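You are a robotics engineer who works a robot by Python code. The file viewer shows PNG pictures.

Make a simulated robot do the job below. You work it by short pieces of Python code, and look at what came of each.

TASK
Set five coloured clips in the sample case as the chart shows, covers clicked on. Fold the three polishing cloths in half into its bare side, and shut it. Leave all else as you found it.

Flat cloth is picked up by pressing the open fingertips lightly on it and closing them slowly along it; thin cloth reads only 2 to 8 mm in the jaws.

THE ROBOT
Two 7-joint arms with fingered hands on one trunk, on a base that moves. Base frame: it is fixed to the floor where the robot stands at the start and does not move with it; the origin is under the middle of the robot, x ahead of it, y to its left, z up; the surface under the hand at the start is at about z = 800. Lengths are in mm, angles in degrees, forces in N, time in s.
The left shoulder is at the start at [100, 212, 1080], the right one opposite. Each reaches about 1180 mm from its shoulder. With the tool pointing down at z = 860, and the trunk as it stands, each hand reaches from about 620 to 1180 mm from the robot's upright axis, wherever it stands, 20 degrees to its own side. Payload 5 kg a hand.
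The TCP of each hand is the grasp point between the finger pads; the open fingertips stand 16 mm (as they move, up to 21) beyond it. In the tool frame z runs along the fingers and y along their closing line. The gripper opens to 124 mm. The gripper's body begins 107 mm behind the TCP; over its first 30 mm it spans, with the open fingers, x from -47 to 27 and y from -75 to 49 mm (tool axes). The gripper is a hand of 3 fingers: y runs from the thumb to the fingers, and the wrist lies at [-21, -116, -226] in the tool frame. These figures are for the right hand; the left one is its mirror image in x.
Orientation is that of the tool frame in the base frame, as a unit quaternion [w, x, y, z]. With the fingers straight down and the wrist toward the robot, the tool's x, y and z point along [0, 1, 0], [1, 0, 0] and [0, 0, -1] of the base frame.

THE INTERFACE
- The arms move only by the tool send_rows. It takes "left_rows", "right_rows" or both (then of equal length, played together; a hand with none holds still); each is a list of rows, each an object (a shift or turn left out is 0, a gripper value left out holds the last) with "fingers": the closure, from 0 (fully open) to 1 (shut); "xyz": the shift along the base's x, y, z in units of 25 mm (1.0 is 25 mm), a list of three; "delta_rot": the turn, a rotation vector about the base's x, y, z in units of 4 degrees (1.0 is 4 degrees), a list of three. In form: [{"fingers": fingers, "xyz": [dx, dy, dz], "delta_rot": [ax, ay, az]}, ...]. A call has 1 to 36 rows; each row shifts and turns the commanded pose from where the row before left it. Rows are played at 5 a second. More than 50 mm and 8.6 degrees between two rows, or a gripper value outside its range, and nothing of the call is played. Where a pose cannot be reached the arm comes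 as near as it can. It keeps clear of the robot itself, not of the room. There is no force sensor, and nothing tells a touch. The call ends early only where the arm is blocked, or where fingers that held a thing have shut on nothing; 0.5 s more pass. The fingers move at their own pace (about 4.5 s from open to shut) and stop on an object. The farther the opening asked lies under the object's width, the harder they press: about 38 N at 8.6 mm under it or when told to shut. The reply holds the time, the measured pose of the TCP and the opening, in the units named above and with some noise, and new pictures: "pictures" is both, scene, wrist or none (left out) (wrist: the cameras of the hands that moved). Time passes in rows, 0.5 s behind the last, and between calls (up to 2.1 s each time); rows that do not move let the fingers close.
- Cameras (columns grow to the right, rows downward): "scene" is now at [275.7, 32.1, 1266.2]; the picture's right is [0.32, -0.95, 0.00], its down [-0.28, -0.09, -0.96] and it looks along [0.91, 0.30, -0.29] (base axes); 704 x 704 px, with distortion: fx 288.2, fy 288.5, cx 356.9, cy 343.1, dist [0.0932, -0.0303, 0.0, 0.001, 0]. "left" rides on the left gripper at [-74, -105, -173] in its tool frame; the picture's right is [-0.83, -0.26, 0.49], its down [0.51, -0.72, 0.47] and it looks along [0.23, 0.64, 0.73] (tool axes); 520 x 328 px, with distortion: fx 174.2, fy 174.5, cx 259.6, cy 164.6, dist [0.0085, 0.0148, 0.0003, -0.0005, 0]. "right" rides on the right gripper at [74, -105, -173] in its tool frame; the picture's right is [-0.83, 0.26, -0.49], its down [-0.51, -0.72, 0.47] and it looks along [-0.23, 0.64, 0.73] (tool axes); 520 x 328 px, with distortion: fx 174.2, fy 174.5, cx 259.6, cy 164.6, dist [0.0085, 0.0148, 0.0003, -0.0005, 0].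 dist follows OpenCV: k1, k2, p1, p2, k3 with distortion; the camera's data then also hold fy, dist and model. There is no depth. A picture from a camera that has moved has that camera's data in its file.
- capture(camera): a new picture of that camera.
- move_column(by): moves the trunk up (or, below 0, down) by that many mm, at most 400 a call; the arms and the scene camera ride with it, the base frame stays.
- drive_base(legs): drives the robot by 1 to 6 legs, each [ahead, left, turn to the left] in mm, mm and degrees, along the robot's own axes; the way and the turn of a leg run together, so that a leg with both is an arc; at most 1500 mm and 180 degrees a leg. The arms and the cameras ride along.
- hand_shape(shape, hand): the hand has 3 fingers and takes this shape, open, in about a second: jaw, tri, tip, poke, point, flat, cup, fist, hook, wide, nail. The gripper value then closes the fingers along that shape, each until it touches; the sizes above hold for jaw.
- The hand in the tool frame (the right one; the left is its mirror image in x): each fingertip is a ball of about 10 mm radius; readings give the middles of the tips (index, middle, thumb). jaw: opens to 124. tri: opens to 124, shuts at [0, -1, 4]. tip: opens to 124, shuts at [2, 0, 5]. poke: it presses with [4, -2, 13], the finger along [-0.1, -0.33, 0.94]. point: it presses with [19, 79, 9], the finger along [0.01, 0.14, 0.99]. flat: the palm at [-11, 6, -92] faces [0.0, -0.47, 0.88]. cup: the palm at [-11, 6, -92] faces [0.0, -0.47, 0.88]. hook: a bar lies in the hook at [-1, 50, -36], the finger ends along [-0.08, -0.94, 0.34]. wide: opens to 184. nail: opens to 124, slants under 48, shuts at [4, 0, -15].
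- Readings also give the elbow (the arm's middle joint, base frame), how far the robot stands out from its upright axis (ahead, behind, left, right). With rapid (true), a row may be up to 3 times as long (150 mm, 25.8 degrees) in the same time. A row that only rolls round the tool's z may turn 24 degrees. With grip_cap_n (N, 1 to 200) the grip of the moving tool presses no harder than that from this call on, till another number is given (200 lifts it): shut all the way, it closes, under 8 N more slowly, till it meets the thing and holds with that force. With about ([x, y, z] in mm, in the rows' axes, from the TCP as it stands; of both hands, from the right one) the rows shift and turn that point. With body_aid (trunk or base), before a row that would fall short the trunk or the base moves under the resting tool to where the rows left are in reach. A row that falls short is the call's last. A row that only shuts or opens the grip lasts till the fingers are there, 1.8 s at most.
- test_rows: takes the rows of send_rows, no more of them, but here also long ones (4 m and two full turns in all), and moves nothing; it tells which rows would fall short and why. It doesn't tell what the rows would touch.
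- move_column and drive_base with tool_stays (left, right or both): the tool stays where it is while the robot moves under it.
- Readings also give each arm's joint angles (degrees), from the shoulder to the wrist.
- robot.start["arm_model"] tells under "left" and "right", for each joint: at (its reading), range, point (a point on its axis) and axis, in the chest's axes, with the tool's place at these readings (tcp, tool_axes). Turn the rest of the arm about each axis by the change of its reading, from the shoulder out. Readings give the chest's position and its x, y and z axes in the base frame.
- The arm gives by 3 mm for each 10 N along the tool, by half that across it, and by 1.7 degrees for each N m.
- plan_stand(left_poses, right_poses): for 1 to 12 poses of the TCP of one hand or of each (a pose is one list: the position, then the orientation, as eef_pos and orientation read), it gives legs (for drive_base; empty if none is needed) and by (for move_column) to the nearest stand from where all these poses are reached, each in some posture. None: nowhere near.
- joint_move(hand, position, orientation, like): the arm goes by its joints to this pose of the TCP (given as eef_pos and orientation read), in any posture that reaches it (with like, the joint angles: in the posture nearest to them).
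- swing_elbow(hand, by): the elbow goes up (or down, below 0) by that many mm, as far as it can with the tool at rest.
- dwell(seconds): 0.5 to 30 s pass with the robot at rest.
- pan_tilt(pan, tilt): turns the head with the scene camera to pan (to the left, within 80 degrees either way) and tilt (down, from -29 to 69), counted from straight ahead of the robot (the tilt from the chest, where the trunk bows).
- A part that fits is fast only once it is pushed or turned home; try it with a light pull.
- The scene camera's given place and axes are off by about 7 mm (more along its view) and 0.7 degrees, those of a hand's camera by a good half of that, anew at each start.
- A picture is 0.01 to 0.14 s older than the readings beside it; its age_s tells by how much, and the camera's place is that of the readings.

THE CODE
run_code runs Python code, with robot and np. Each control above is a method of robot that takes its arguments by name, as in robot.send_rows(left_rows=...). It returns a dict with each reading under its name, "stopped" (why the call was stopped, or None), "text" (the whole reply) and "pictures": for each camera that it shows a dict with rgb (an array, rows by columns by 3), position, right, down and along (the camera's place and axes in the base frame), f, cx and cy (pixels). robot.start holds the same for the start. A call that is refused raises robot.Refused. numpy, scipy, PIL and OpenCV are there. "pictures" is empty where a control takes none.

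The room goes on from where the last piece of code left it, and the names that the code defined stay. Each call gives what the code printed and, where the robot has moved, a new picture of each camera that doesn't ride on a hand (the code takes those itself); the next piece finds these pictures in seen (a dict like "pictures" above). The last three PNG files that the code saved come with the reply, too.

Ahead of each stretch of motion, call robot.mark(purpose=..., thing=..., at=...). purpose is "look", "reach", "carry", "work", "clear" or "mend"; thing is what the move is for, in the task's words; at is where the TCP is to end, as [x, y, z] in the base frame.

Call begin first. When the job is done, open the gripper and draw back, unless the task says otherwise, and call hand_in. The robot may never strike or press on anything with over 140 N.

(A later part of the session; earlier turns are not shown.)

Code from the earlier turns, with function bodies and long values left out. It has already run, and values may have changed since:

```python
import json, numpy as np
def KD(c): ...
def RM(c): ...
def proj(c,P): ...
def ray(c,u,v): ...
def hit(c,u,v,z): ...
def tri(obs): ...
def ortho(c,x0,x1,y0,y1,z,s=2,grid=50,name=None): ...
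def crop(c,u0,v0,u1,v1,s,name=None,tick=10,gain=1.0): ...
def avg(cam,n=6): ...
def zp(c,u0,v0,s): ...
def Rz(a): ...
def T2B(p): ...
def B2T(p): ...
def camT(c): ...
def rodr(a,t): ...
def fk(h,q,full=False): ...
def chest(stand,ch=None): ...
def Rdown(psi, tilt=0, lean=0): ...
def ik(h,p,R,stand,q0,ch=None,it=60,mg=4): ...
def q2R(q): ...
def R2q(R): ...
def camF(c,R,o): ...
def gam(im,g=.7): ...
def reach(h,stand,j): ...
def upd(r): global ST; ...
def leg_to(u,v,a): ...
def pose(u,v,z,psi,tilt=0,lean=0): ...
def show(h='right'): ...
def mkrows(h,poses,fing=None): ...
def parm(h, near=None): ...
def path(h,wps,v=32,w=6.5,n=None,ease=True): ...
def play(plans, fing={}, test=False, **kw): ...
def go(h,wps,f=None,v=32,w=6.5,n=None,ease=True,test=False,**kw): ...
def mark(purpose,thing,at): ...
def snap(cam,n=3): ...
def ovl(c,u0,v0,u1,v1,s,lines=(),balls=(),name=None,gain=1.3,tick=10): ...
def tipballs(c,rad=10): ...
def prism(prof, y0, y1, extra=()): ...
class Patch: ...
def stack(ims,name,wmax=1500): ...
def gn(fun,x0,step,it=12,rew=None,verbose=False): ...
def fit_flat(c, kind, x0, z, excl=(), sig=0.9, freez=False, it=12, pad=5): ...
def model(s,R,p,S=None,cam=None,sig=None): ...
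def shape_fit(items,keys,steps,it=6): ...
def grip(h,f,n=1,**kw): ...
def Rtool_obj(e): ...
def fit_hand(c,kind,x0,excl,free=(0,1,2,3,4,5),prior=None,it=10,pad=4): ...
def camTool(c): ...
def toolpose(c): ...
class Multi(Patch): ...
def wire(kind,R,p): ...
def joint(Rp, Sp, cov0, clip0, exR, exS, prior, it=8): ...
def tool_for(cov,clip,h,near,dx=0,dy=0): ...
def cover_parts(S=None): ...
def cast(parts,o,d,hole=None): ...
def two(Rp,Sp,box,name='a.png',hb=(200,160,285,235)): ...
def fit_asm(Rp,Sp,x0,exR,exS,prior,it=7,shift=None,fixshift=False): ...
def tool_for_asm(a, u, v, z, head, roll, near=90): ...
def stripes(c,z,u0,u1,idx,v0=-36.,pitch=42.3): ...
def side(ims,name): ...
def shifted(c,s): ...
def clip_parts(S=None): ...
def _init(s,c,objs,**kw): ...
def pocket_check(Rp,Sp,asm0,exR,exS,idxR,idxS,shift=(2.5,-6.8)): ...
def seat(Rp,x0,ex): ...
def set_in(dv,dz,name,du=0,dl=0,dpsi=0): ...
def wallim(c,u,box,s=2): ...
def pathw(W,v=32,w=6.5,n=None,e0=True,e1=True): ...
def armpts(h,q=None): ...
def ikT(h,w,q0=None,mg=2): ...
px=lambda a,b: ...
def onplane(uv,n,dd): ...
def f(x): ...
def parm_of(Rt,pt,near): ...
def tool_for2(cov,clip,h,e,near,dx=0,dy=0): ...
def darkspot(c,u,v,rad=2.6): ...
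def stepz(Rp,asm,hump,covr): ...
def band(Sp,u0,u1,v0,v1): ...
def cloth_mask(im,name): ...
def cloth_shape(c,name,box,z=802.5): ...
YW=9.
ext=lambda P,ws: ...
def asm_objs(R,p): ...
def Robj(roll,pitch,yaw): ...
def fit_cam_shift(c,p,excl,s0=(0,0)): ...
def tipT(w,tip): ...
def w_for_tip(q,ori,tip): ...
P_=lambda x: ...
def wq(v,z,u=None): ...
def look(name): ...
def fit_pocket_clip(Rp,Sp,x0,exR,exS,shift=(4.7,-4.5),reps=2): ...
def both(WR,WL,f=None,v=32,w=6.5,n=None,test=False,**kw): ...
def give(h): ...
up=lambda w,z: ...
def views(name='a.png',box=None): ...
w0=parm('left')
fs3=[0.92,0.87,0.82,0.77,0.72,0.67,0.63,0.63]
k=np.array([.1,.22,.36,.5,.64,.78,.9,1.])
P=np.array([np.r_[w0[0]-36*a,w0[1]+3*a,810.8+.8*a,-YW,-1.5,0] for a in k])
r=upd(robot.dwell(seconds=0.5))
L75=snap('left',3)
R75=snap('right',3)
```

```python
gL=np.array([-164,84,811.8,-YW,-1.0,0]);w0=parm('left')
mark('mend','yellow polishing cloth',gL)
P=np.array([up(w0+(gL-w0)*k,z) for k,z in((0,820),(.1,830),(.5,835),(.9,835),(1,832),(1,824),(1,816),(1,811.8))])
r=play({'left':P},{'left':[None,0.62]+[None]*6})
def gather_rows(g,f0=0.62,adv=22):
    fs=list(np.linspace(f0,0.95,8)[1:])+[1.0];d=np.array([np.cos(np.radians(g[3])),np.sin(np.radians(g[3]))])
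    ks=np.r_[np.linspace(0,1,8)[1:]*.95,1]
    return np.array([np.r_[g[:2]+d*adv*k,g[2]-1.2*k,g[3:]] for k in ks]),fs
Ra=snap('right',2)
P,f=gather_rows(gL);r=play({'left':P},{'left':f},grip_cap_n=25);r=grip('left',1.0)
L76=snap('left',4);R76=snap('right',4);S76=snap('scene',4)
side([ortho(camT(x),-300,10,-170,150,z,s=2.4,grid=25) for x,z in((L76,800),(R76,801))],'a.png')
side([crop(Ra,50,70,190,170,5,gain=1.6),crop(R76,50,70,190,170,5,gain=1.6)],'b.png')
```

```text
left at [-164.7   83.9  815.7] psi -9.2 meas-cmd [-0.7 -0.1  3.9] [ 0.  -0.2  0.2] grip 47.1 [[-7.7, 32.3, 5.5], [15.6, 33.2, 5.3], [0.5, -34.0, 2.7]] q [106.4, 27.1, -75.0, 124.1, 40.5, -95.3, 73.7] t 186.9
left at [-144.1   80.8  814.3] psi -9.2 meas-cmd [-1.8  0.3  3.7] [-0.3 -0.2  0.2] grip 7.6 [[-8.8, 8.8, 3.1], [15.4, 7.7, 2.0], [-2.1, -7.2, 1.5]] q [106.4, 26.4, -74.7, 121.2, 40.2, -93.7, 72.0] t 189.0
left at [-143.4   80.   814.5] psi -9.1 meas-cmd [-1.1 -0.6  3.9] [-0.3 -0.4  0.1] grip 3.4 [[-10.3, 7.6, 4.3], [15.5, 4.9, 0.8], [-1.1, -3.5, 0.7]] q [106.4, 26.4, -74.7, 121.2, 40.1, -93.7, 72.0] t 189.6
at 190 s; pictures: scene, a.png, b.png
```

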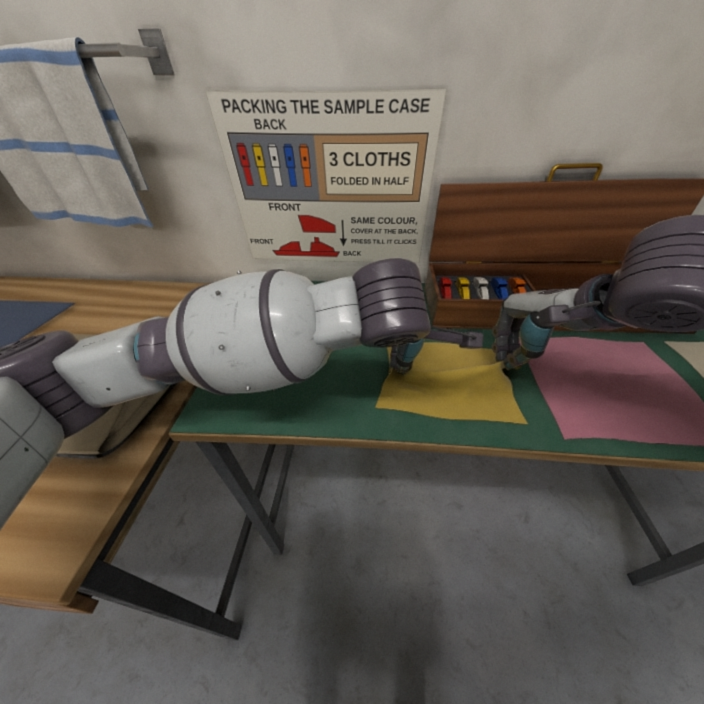

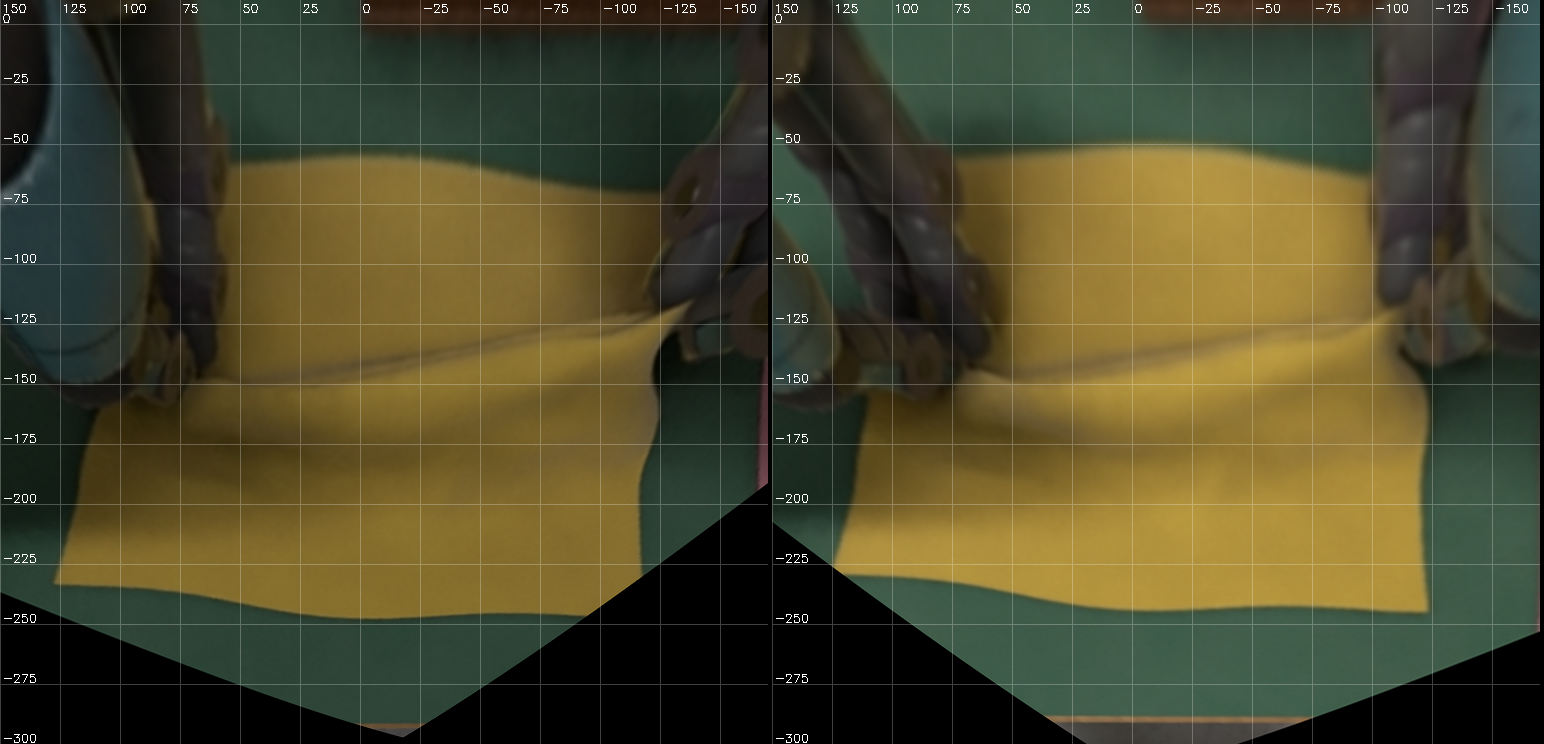

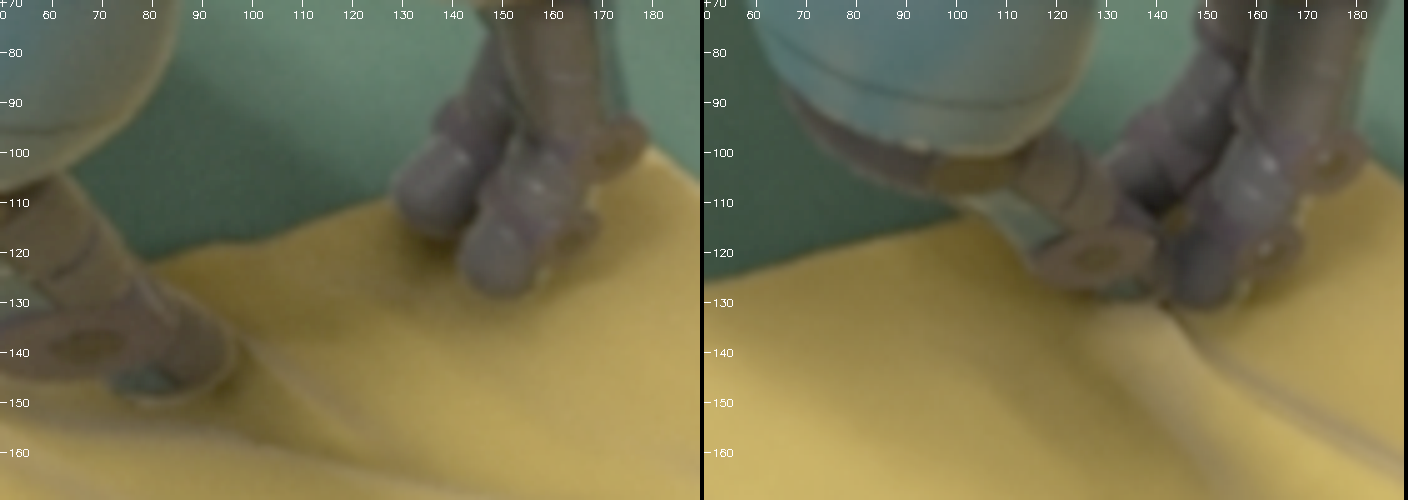

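```python
wL=parm('left');tgt=np.array([-147,82,849,-YW,-0.5,0])
mark('work','yellow polishing cloth',tgt)
r=play({'left':np.array([up(wL+(tgt-wL)*k,z) for k,z in((0,818),(.2,826),(.6,837),(1,849))])})
L77,R77=views()
S77=snap('scene',3);crop(S77,360,320,560,450,6,'b.png',gain=1.4)
```

```text
left at [-147.8   81.7  848.3] psi -9.2 meas-cmd [-0.8 -0.3 -0.7] [-0.2  0.1  0.2] grip 0.8 [[-11.0, 8.4, 3.7], [16.4, 4.0, 1.4], [-0.1, -0.5, -0.2]] q [109.1, 25.9, -72.8, 121.8, 44.1, -96.4, 71.9] t 190.9
at 191 s; pictures: scene, a.png, b.png
```

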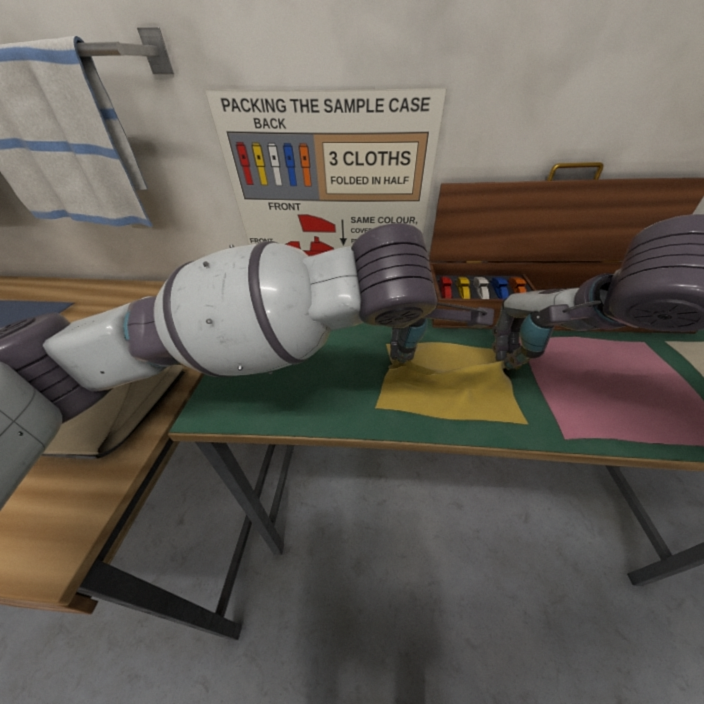

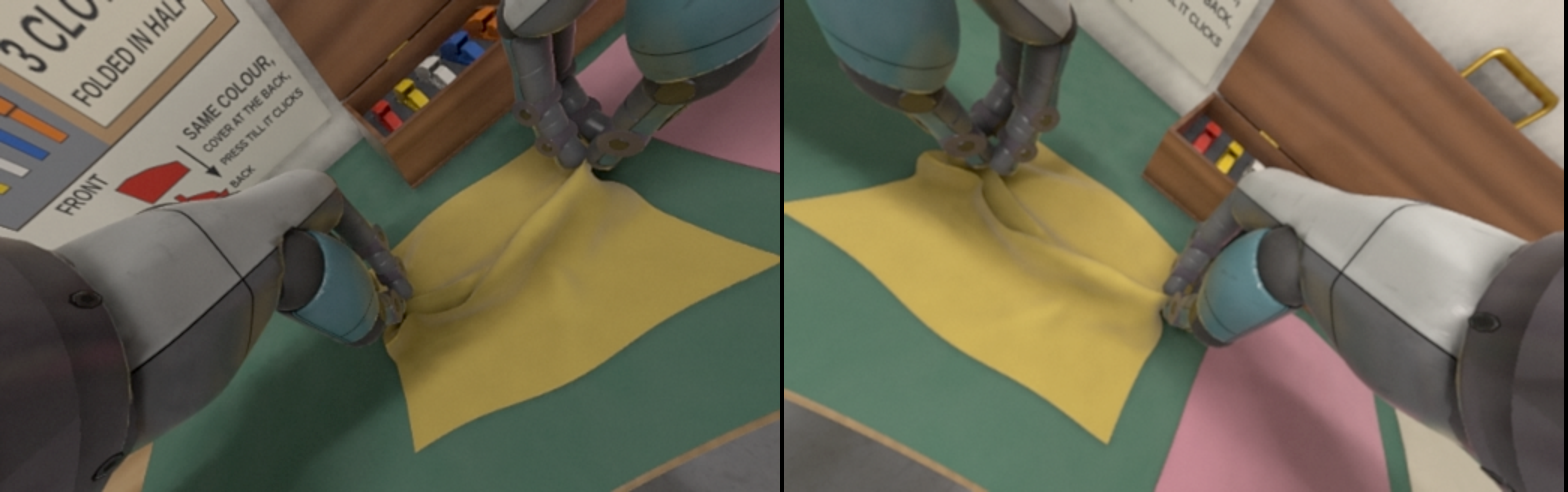

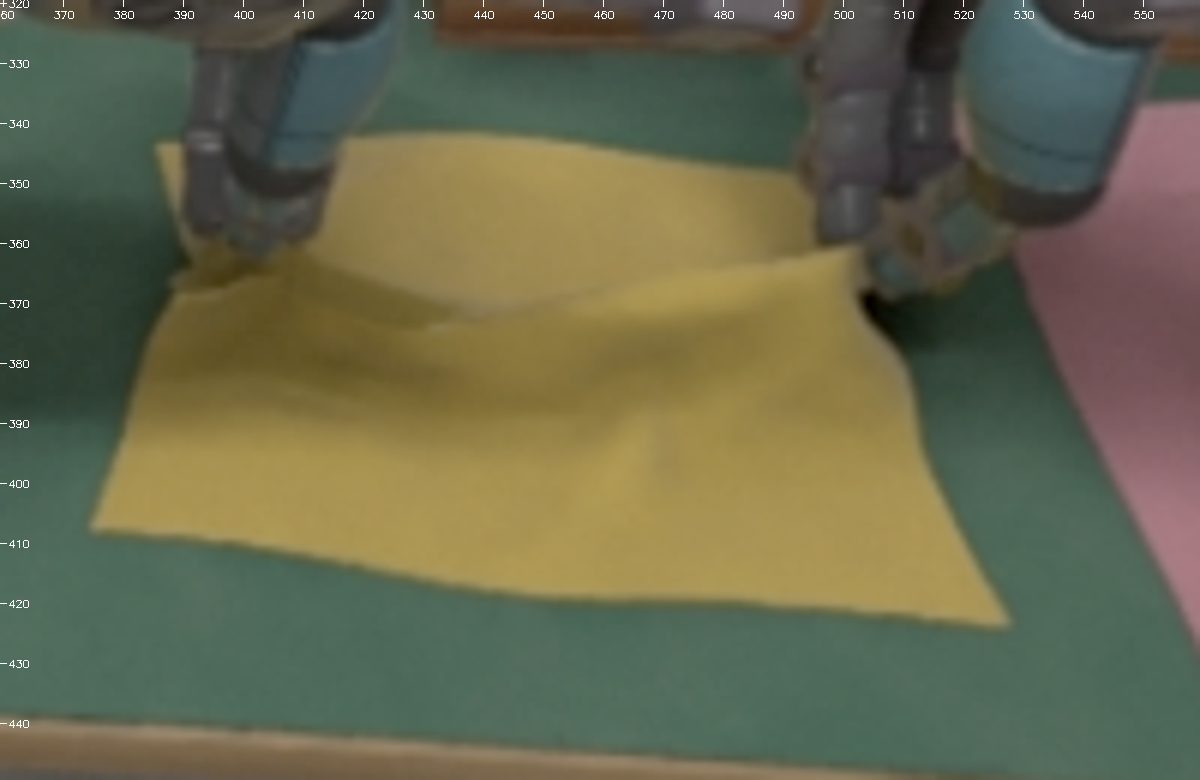

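```python
L77=snap('left',6);R77=snap('right',6)
side([crop(R77,60,75,200,175,8,gain=1.6)],'a.png')
side([crop(L77,230,170,340,260,7,gain=1.6),crop(L77,340,70,450,160,7,gain=1.6)],'b.png')
side([ortho(camT(x),-300,10,-170,150,z,s=2.4,grid=25) for x,z in((L77,800),(R77,801))],'c.png')
```

```text
at 191 s; pictures: a.png, b.png, c.png
```

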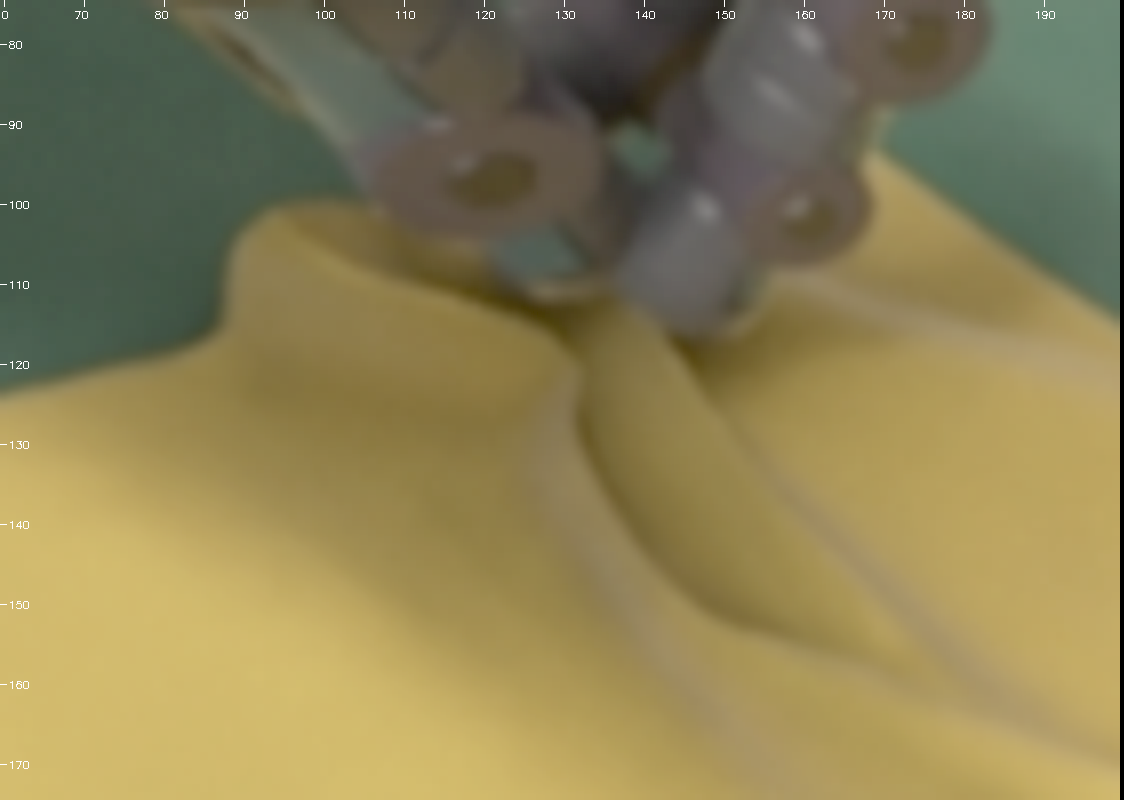

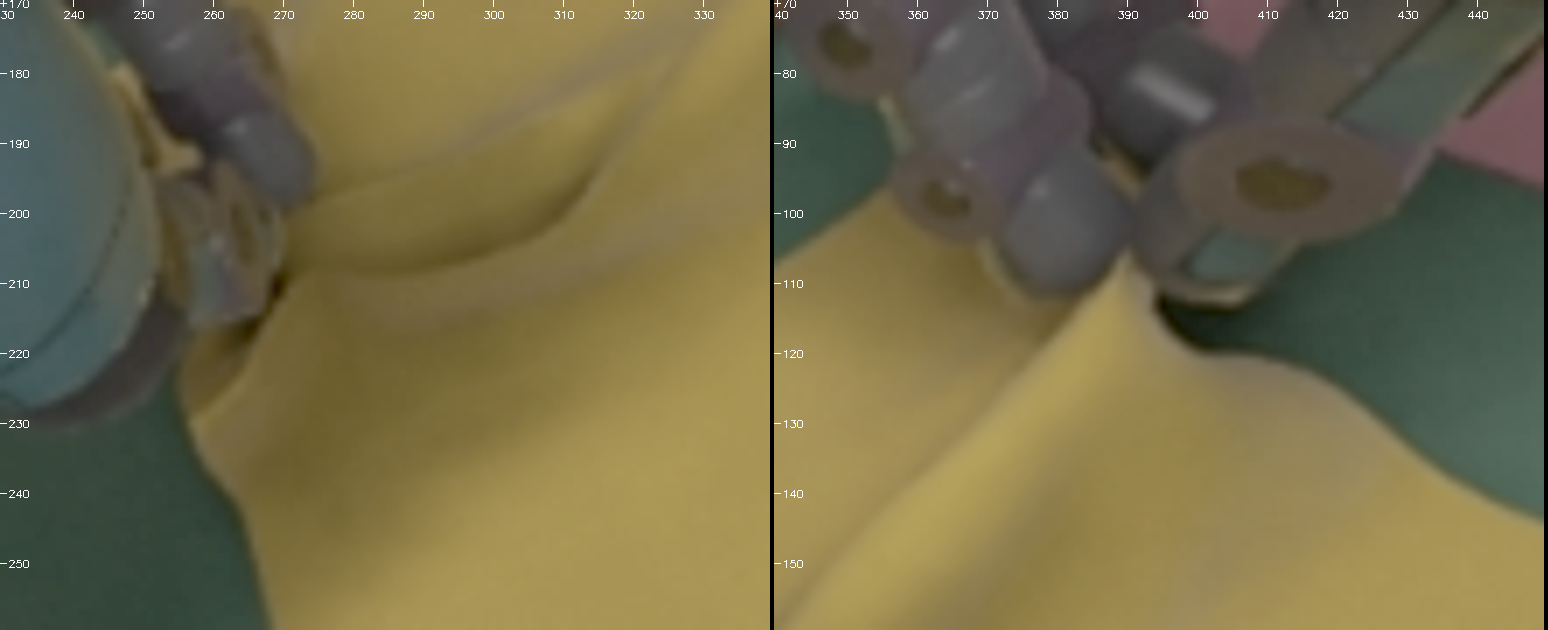

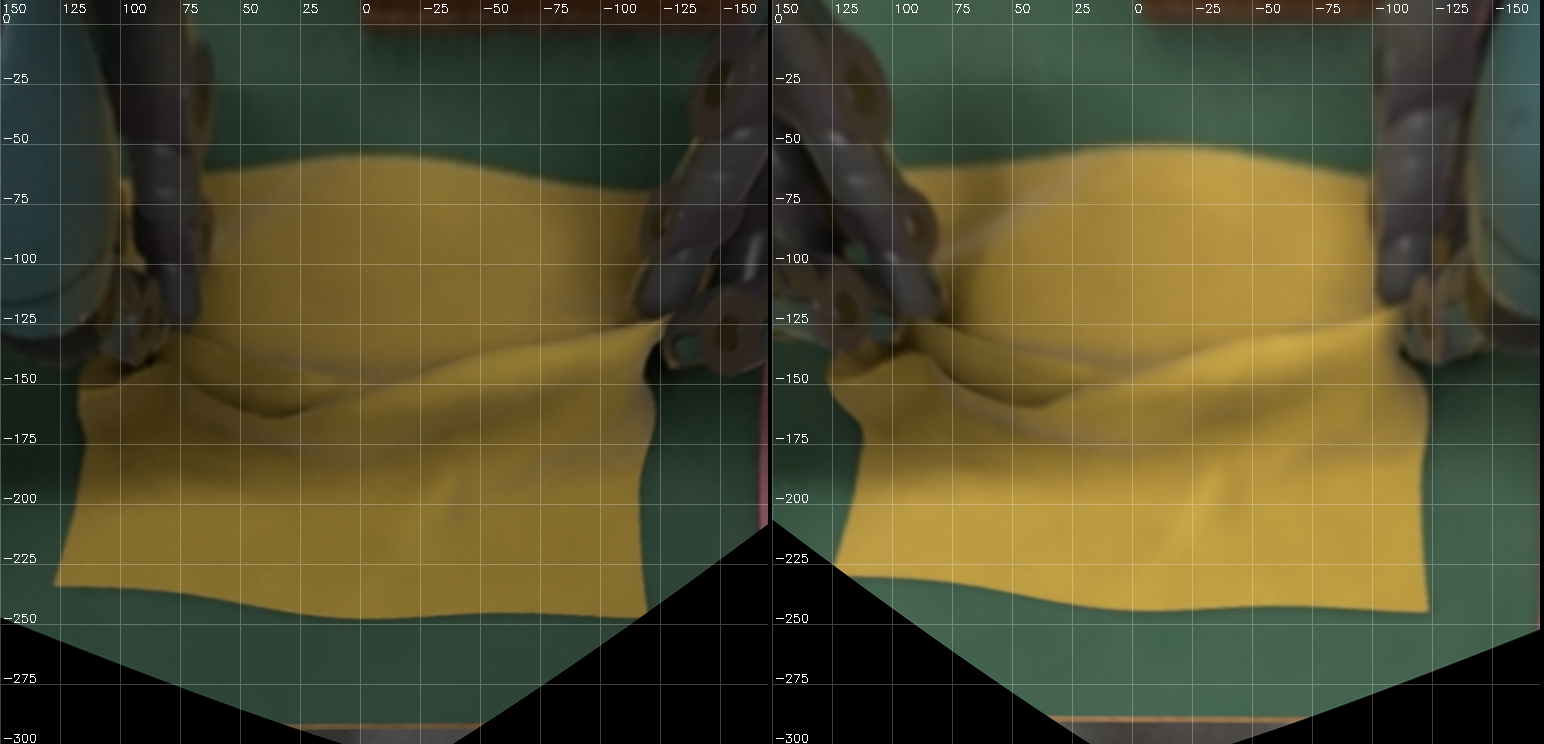

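```python
wR=parm('right');wL=parm('left')
mark('work','yellow polishing cloth',up(wR,890))
r=both([up(wR,890)+[0,-2,0,0,0,0]],[up(wL,888)+[0,2,0,0,0,0]],n=5)
L78,R78=views()
S78=snap('scene',3)
side([ortho(camT(x),-300,10,-170,150,z,s=2.4,grid=25) for x,z in((L78,800),(R78,801))],'c.png')
crop(S78,360,310,560,440,6,'b.png',gain=1.4)
```

```text
STOPPED: stopped in row 5 (left hand): the held thing left the tool; the commanded pose is now the measured one
t: 192.5
left_eef_pos: [556.1, 518.3, 887.7]
left_orientation: [0.003, 0.692, 0.722, 0.004]
left_grip_width: 0.4
left_shape: jaw
left_fingertips: [[-9.2, 8.5, 5.2], [16.1, 8.4, 3.9], [1.7, -7.9, 2.6]]
left_joint angles: [111.4, 25.3, -69.8, 121.6, 47.5, -99.0, 71.0]
left_elbow: [312.9, 937.0, 973.8]
right_eef_pos: [592.9, 326.9, 890.0]
right_orientation: [-0.001, 0.569, 0.823, -0.001]
right_grip_width: 3.8
right_shape: jaw
right_fingertips: [[7.5, 11.5, 3.1], [-15.3, 5.9, 2.8], [1.0, -6.3, 0.8]]
right_joint angles: [134.7, 74.0, -93.7, 131.7, 64.2, -69.9, 57.3]
right_elbow: [329.0, -145.0, 1100.9]
left joints allow a turn about the tool's z of: [240.0, -100.0]
right joints allow a turn about the tool's z of: [110.0, -220.0]
trunk travel left (down, up): [-268.0, 296.0]
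robot x, y, heading: [-99.5, 424.0, 15.3]
stands out: [720.0, 300.0, 470.0, 740.0]
chest position: [-19.6, 445.5, 1091.0]
chest axes: [[0.7753, 0.2118, -0.595], [-0.2635, 0.9646, -0.0001], [0.574, 0.1569, 0.8037]]
head pan, tilt: [0.0, 42.0]
stopped in row 5 (left hand): the held thing left the tool; the commanded pose is now the measured one
right at [-148.9 -110.9  890. ] psi 9.1 meas-cmd [0. 0. 0.] [0. 0. 0.] grip 3.8 [[7.5, 11.5, 3.1], [-15.3, 5.9, 2.8], [1.0, -6.3, 0.8]] q [134.7, 74.0, -93.7, 131.7, 64.2, -69.9, 57.3] t 192.5
left at [-146.5   84.   887.7] psi -9.2 meas-cmd [0. 0. 0.] [0. 0. 0.] grip 0.4 [[-9.2, 8.5, 5.2], [16.1, 8.4, 3.9], [1.7, -7.9, 2.6]] q [111.4, 25.3, -69.8, 121.6, 47.5, -99.0, 71.0] t 192.5
at 193 s; pictures: scene, a.png, c.png, b.png
```

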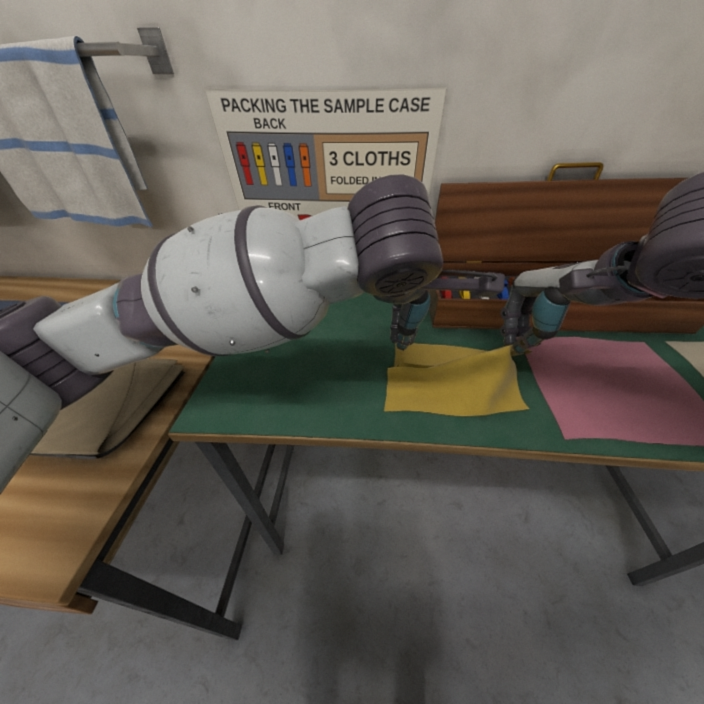

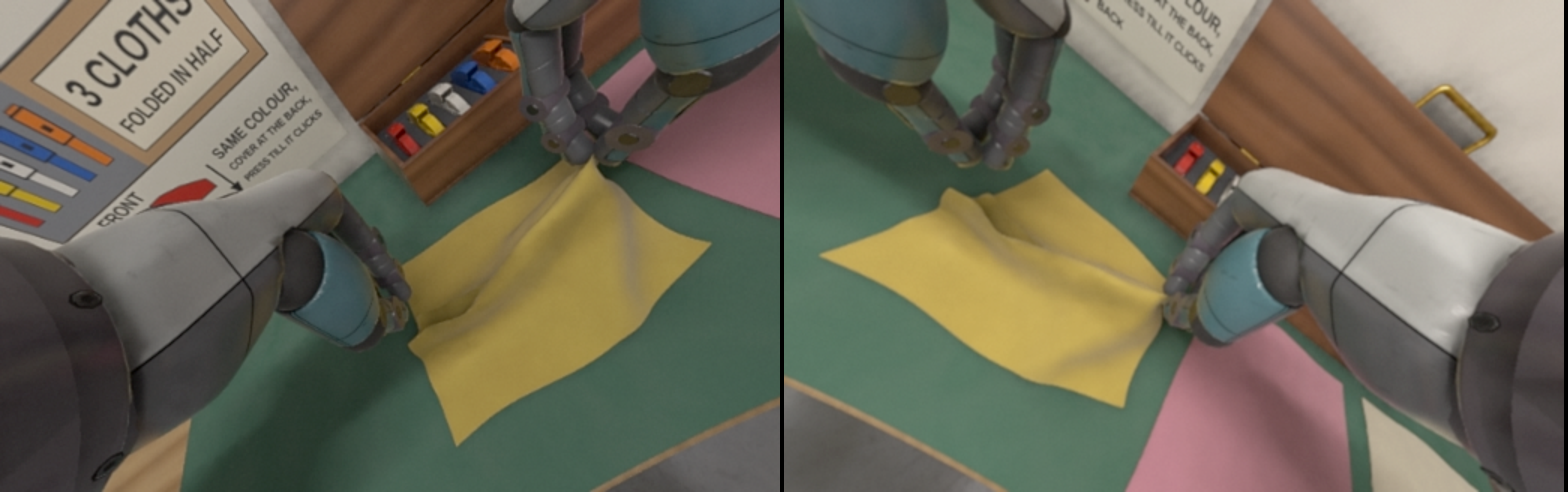

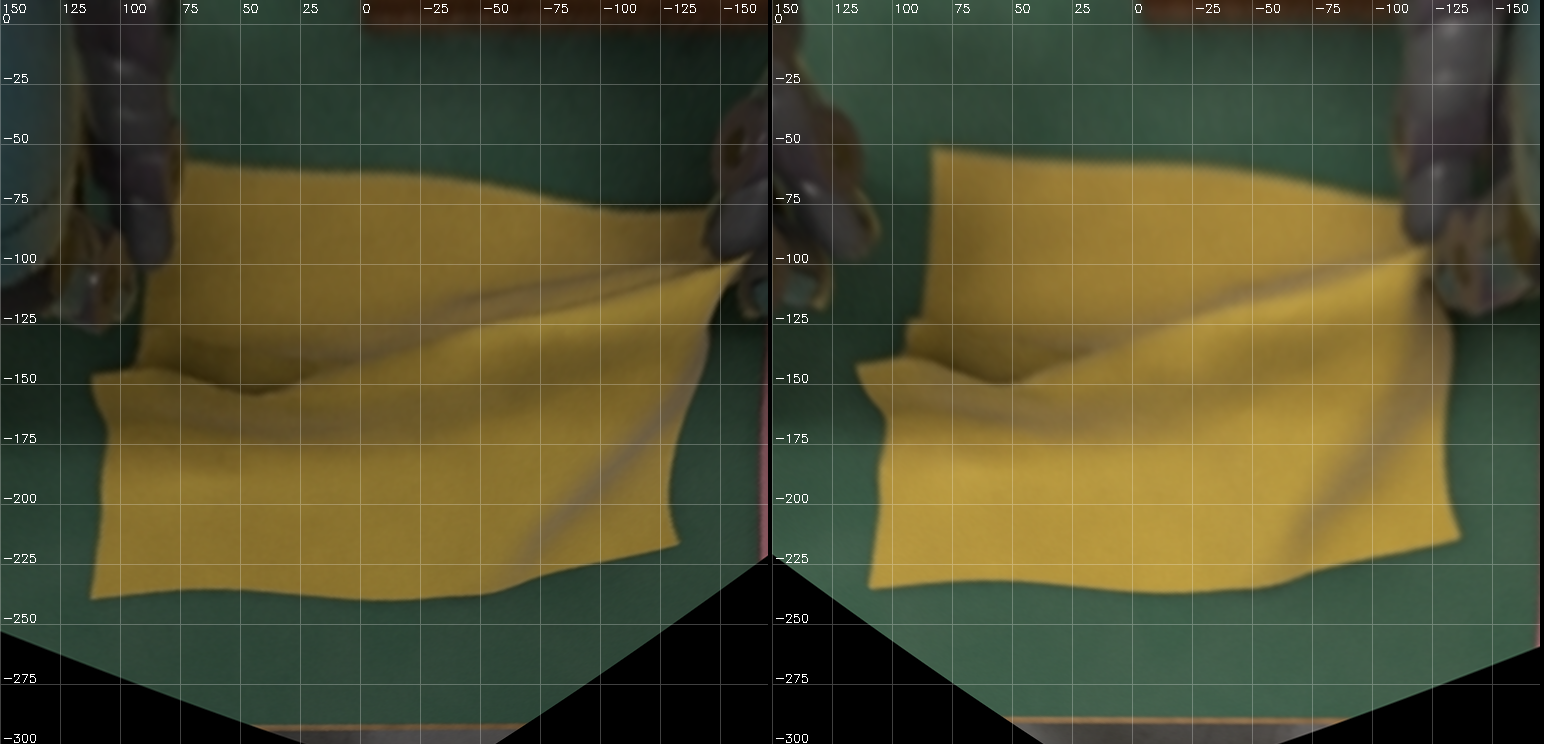

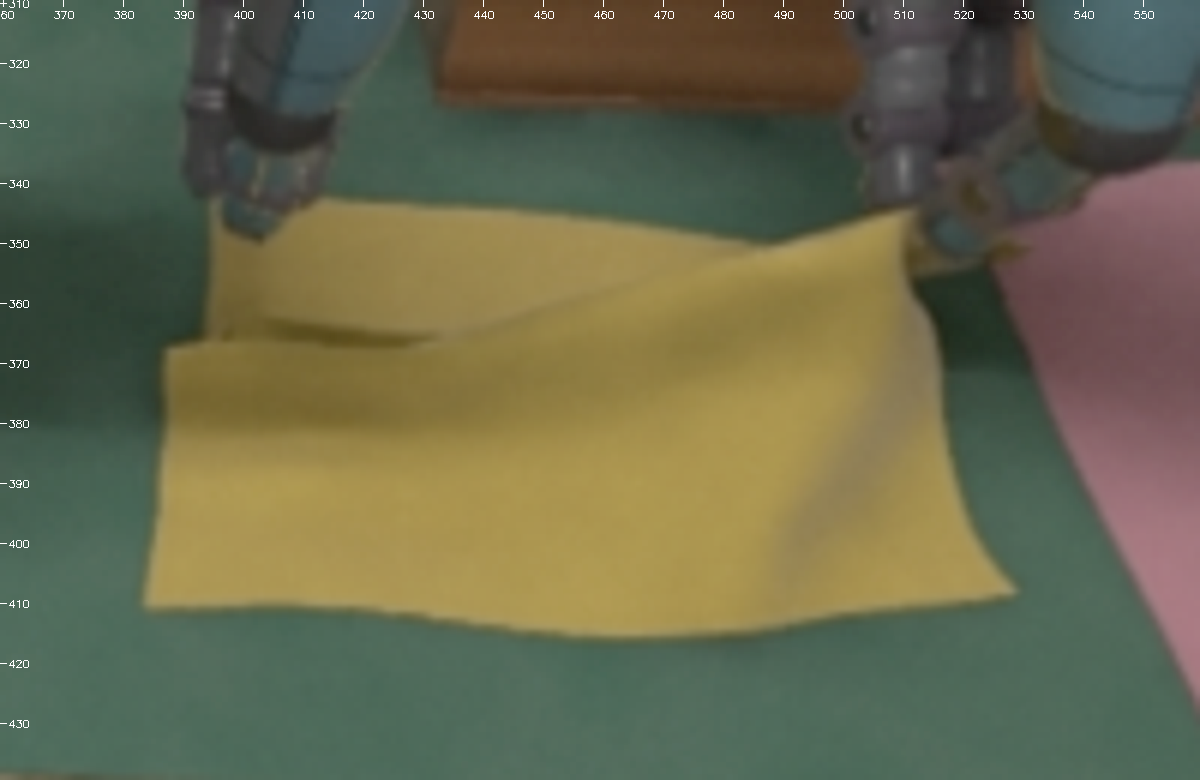

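```python
wR=parm('right');wL=parm('left');oL=(-YW,-8,0);tL=np.array([0,-40.5,3])
def wl(u,v,z): return w_for_tip((u,v,z),oL,tL)
zc=815.7-3.2   # height of the thumb's middle when it touches
a0=wl(-192,84,zc+30);print(a0.round(1))
mark('mend','yellow polishing cloth',wl(-254,84,zc))
PL=pathw([wL,a0+[0,0,22,0,0,0],a0,wl(-192,84,zc+6),wl(-192,84,zc-3.5)],n=10,v=20)
PR=pathw([wR,np.r_[-152,-104,856,wR[3:]]],n=10)
r=play({'left':PL,'right':PR},{'left':0.52})
Ra=snap('right',2)
PL=pathw([PL[-1],wl(-254,87,zc-3.5)],n=7);PR=pathw([PR[-1],np.r_[-174,-101,846,wR[3:]]],n=7)
r=play({'left':PL,'right':PR})
L79,R79=views()
side([ortho(camT(x),-320,-10,-170,150,z,s=2.4,grid=25) for x,z in((L79,800),(R79,801))],'c.png')
```

```text
[-152.8   77.8  851.1   -9.    -8.     0. ]
left at [-153.9   77.3  821. ] psi -9.2 meas-cmd [-1.1 -0.5  3.4] [ 0.5 -0.3  0.2] grip 58.9 [[-7.7, 38.7, 4.7], [15.2, 38.8, 4.0], [-0.3, -40.6, 3.0]] q [105.7, 27.0, -76.1, 125.6, 33.1, -94.1, 74.7] t 195.1
right at [-152.  -104.2  856.2] psi 9.1 meas-cmd [-0.  -0.2  0.2] [-0.  0.  0.] grip 3.8 [[7.5, 11.5, 3.1], [-15.3, 5.9, 2.8], [1.0, -6.3, 0.8]] q [131.2, 73.5, -94.9, 132.4, 59.5, -68.1, 59.9] t 195.1
left at [-212.8   80.9  821.4] psi -9.0 meas-cmd [2.  0.1 3.8] [ 0.2 -0.3 -0. ] grip 59.7 [[-7.7, 38.7, 4.7], [15.2, 38.8, 4.0], [0.1, -38.8, 5.1]] q [104.6, 27.2, -76.8, 133.5, 31.7, -100.2, 79.1] t 196.9
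right at [-173.7 -101.2  846.1] psi 9.1 meas-cmd [ 0.3 -0.2  0.1] [-0.  0.  0.] grip 3.8 [[7.5, 11.5, 3.1], [-15.3, 5.9, 2.8], [1.0, -6.3, 0.8]] q [130.1, 74.8, -94.9, 135.6, 57.7, -68.6, 61.9] t 196.9
at 197 s; pictures: scene, a.png, c.png
```

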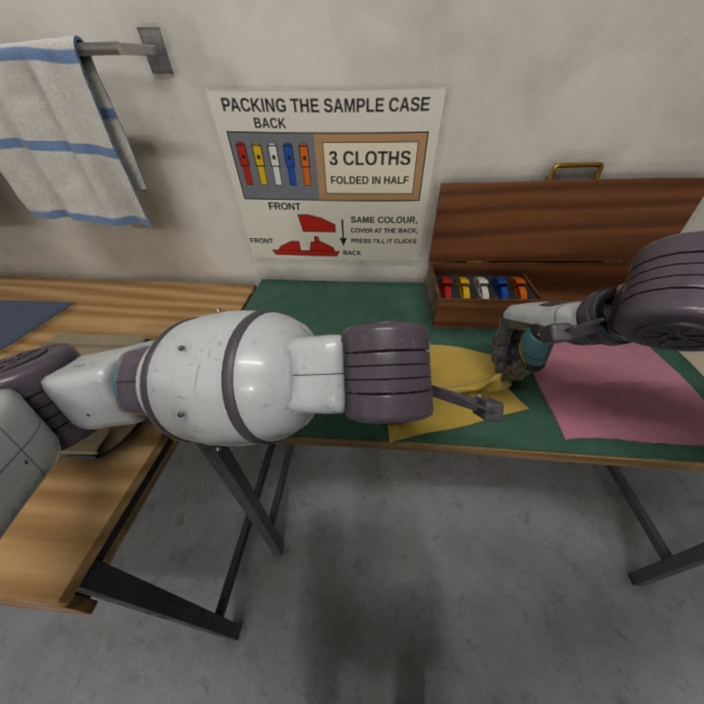

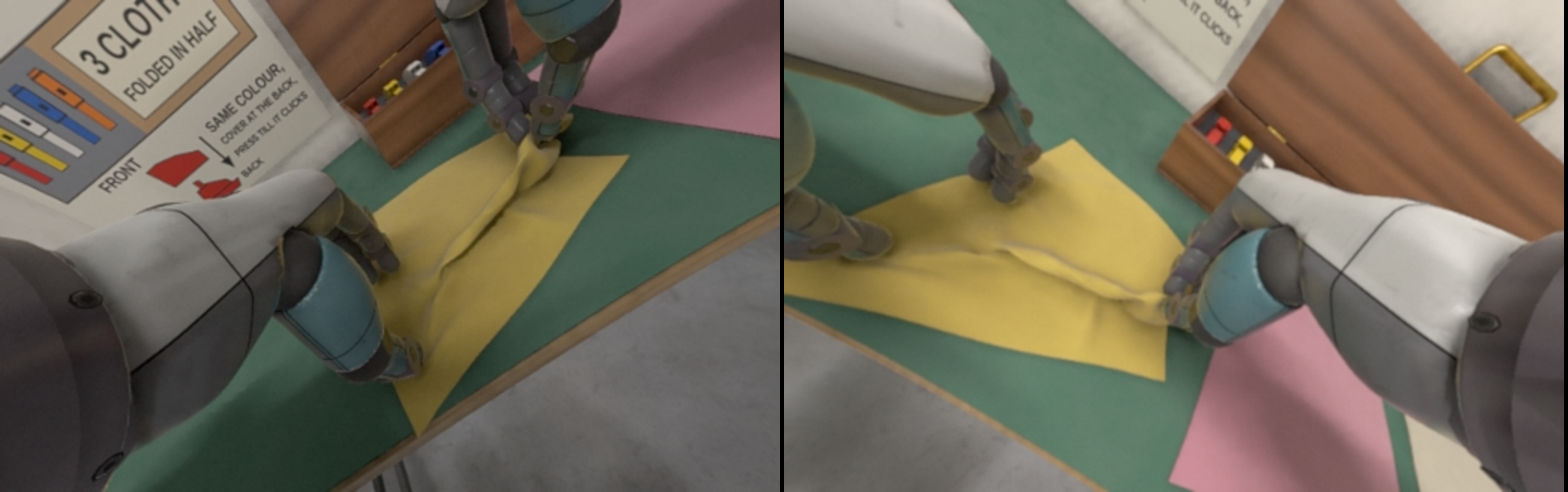

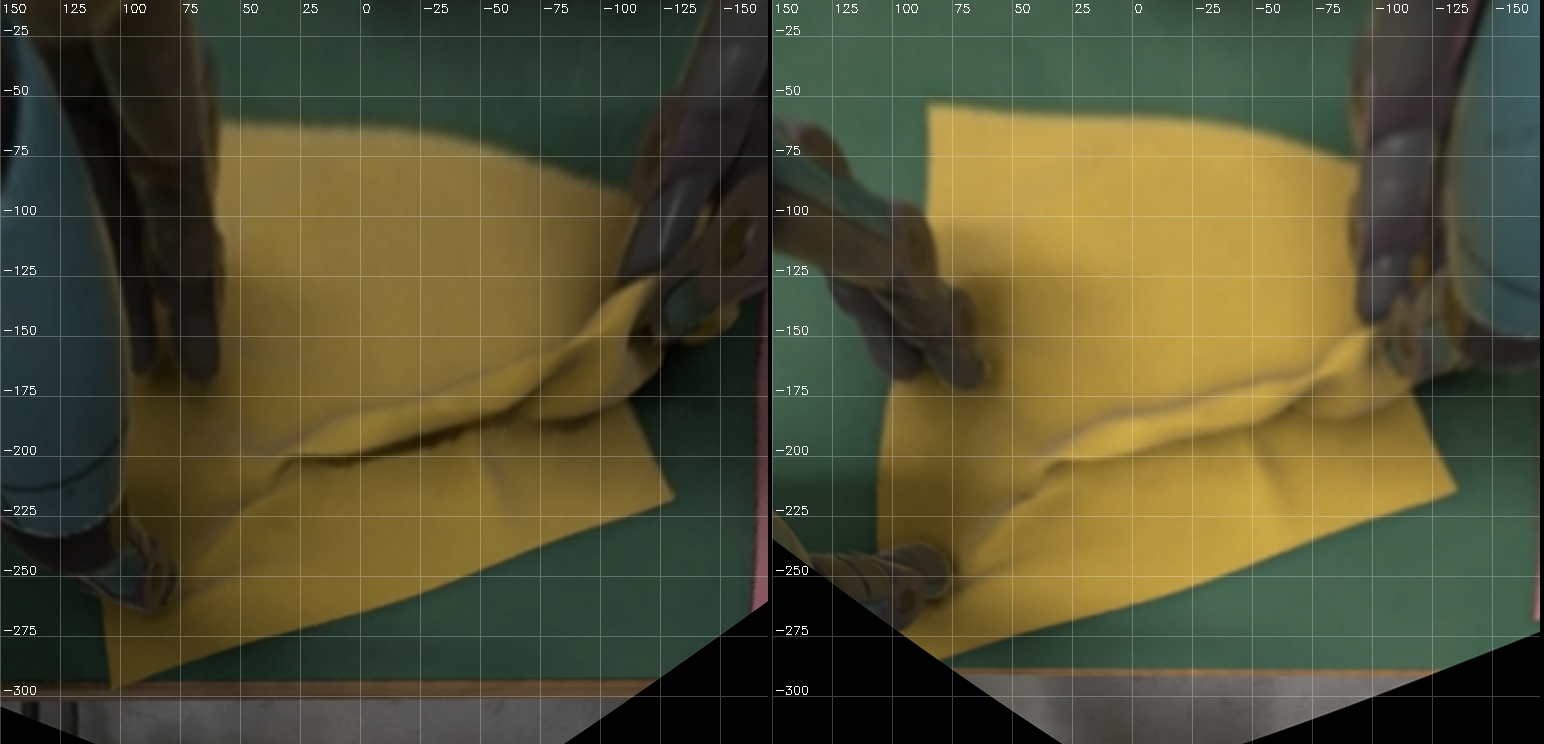

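```python
gL=np.array([-174.5,75,811.8,-YW,-1.0,0]);w0=parm('left');wR=parm('right')
mark('mend','yellow polishing cloth',gL)
P=np.array([up(w0+(gL-w0)*k,z) for k,z in((0,826),(.15,835),(.5,838),(.85,835),(1,827),(1,818),(1,811.8))])
r=play({'left':P})
Ra=snap('right',2)
def gather_rows(g,f0=0.52,adv=29,n=10):
    fs=list(np.linspace(f0,0.95,n)[1:])+[1.0];d=np.array([np.cos(np.radians(g[3])),np.sin(np.radians(g[3]))])
    ks=np.r_[np.linspace(0,1,n)[1:]*.95,1]
    return np.array([np.r_[g[:2]+d*adv*k,g[2]-1.2*k,g[3:]] for k in ks]),fs
P,f=gather_rows(gL);PR=np.array([wR+np.r_[24,-3,0,0,0,0]*k for k in np.linspace(0,1,len(P)+1)[1:]])
r=play({'left':P,'right':PR},{'left':f},grip_cap_n=25);r=grip('left',1.0)
L80=snap('left',4);R80=snap('right',4)
side([ortho(camT(x),-300,10,-170,150,z,s=2.4,grid=25) for x,z in((L80,800),(R80,801))],'a.png')
side([crop(Ra,50,70,200,180,5,gain=1.6),crop(R80,50,70,200,180,5,gain=1.6)],'b.png')
```

```text
left at [-175.    74.7  816.1] psi -9.2 meas-cmd [-0.5 -0.3  4.3] [ 0.1 -0.1  0.2] grip 60.0 [[-7.7, 38.7, 4.7], [15.2, 38.8, 4.0], [0.0, -40.7, 3.5]] q [105.5, 25.6, -74.4, 124.8, 39.8, -97.4, 74.3] t 198.6
left at [-146.8   68.3  814.6] psi -9.2 meas-cmd [-0.9 -2.2  4. ] [-0.2 -0.3  0.2] grip 1.9 [[-7.9, 6.3, 3.4], [15.3, 6.9, 3.2], [1.3, -3.8, 0.4]] q [106.1, 24.9, -74.5, 120.9, 39.6, -94.8, 72.3] t 201.8
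right at [-149.5 -104.4  845.5] psi 9.1 meas-cmd [ 0.5 -0.4 -0.5] [-0.  0.  0.] grip 3.8 [[7.5, 11.5, 3.1], [-15.3, 5.9, 2.8], [1.0, -6.3, 0.8]] q [129.3, 73.3, -94.4, 132.0, 58.2, -67.5, 60.1] t 201.8
left at [-146.6   68.6  814.5] psi -9.2 meas-cmd [-0.7 -1.9  3.9] [-0.2 -0.3  0.2] grip 1.5 [[-8.9, 6.0, 3.9], [15.3, 6.9, 3.2], [1.3, -3.8, 0.4]] q [106.1, 24.9, -74.5, 120.8, 39.6, -94.8, 72.3] t 202.3
at 202 s; pictures: scene, a.png, b.png
```

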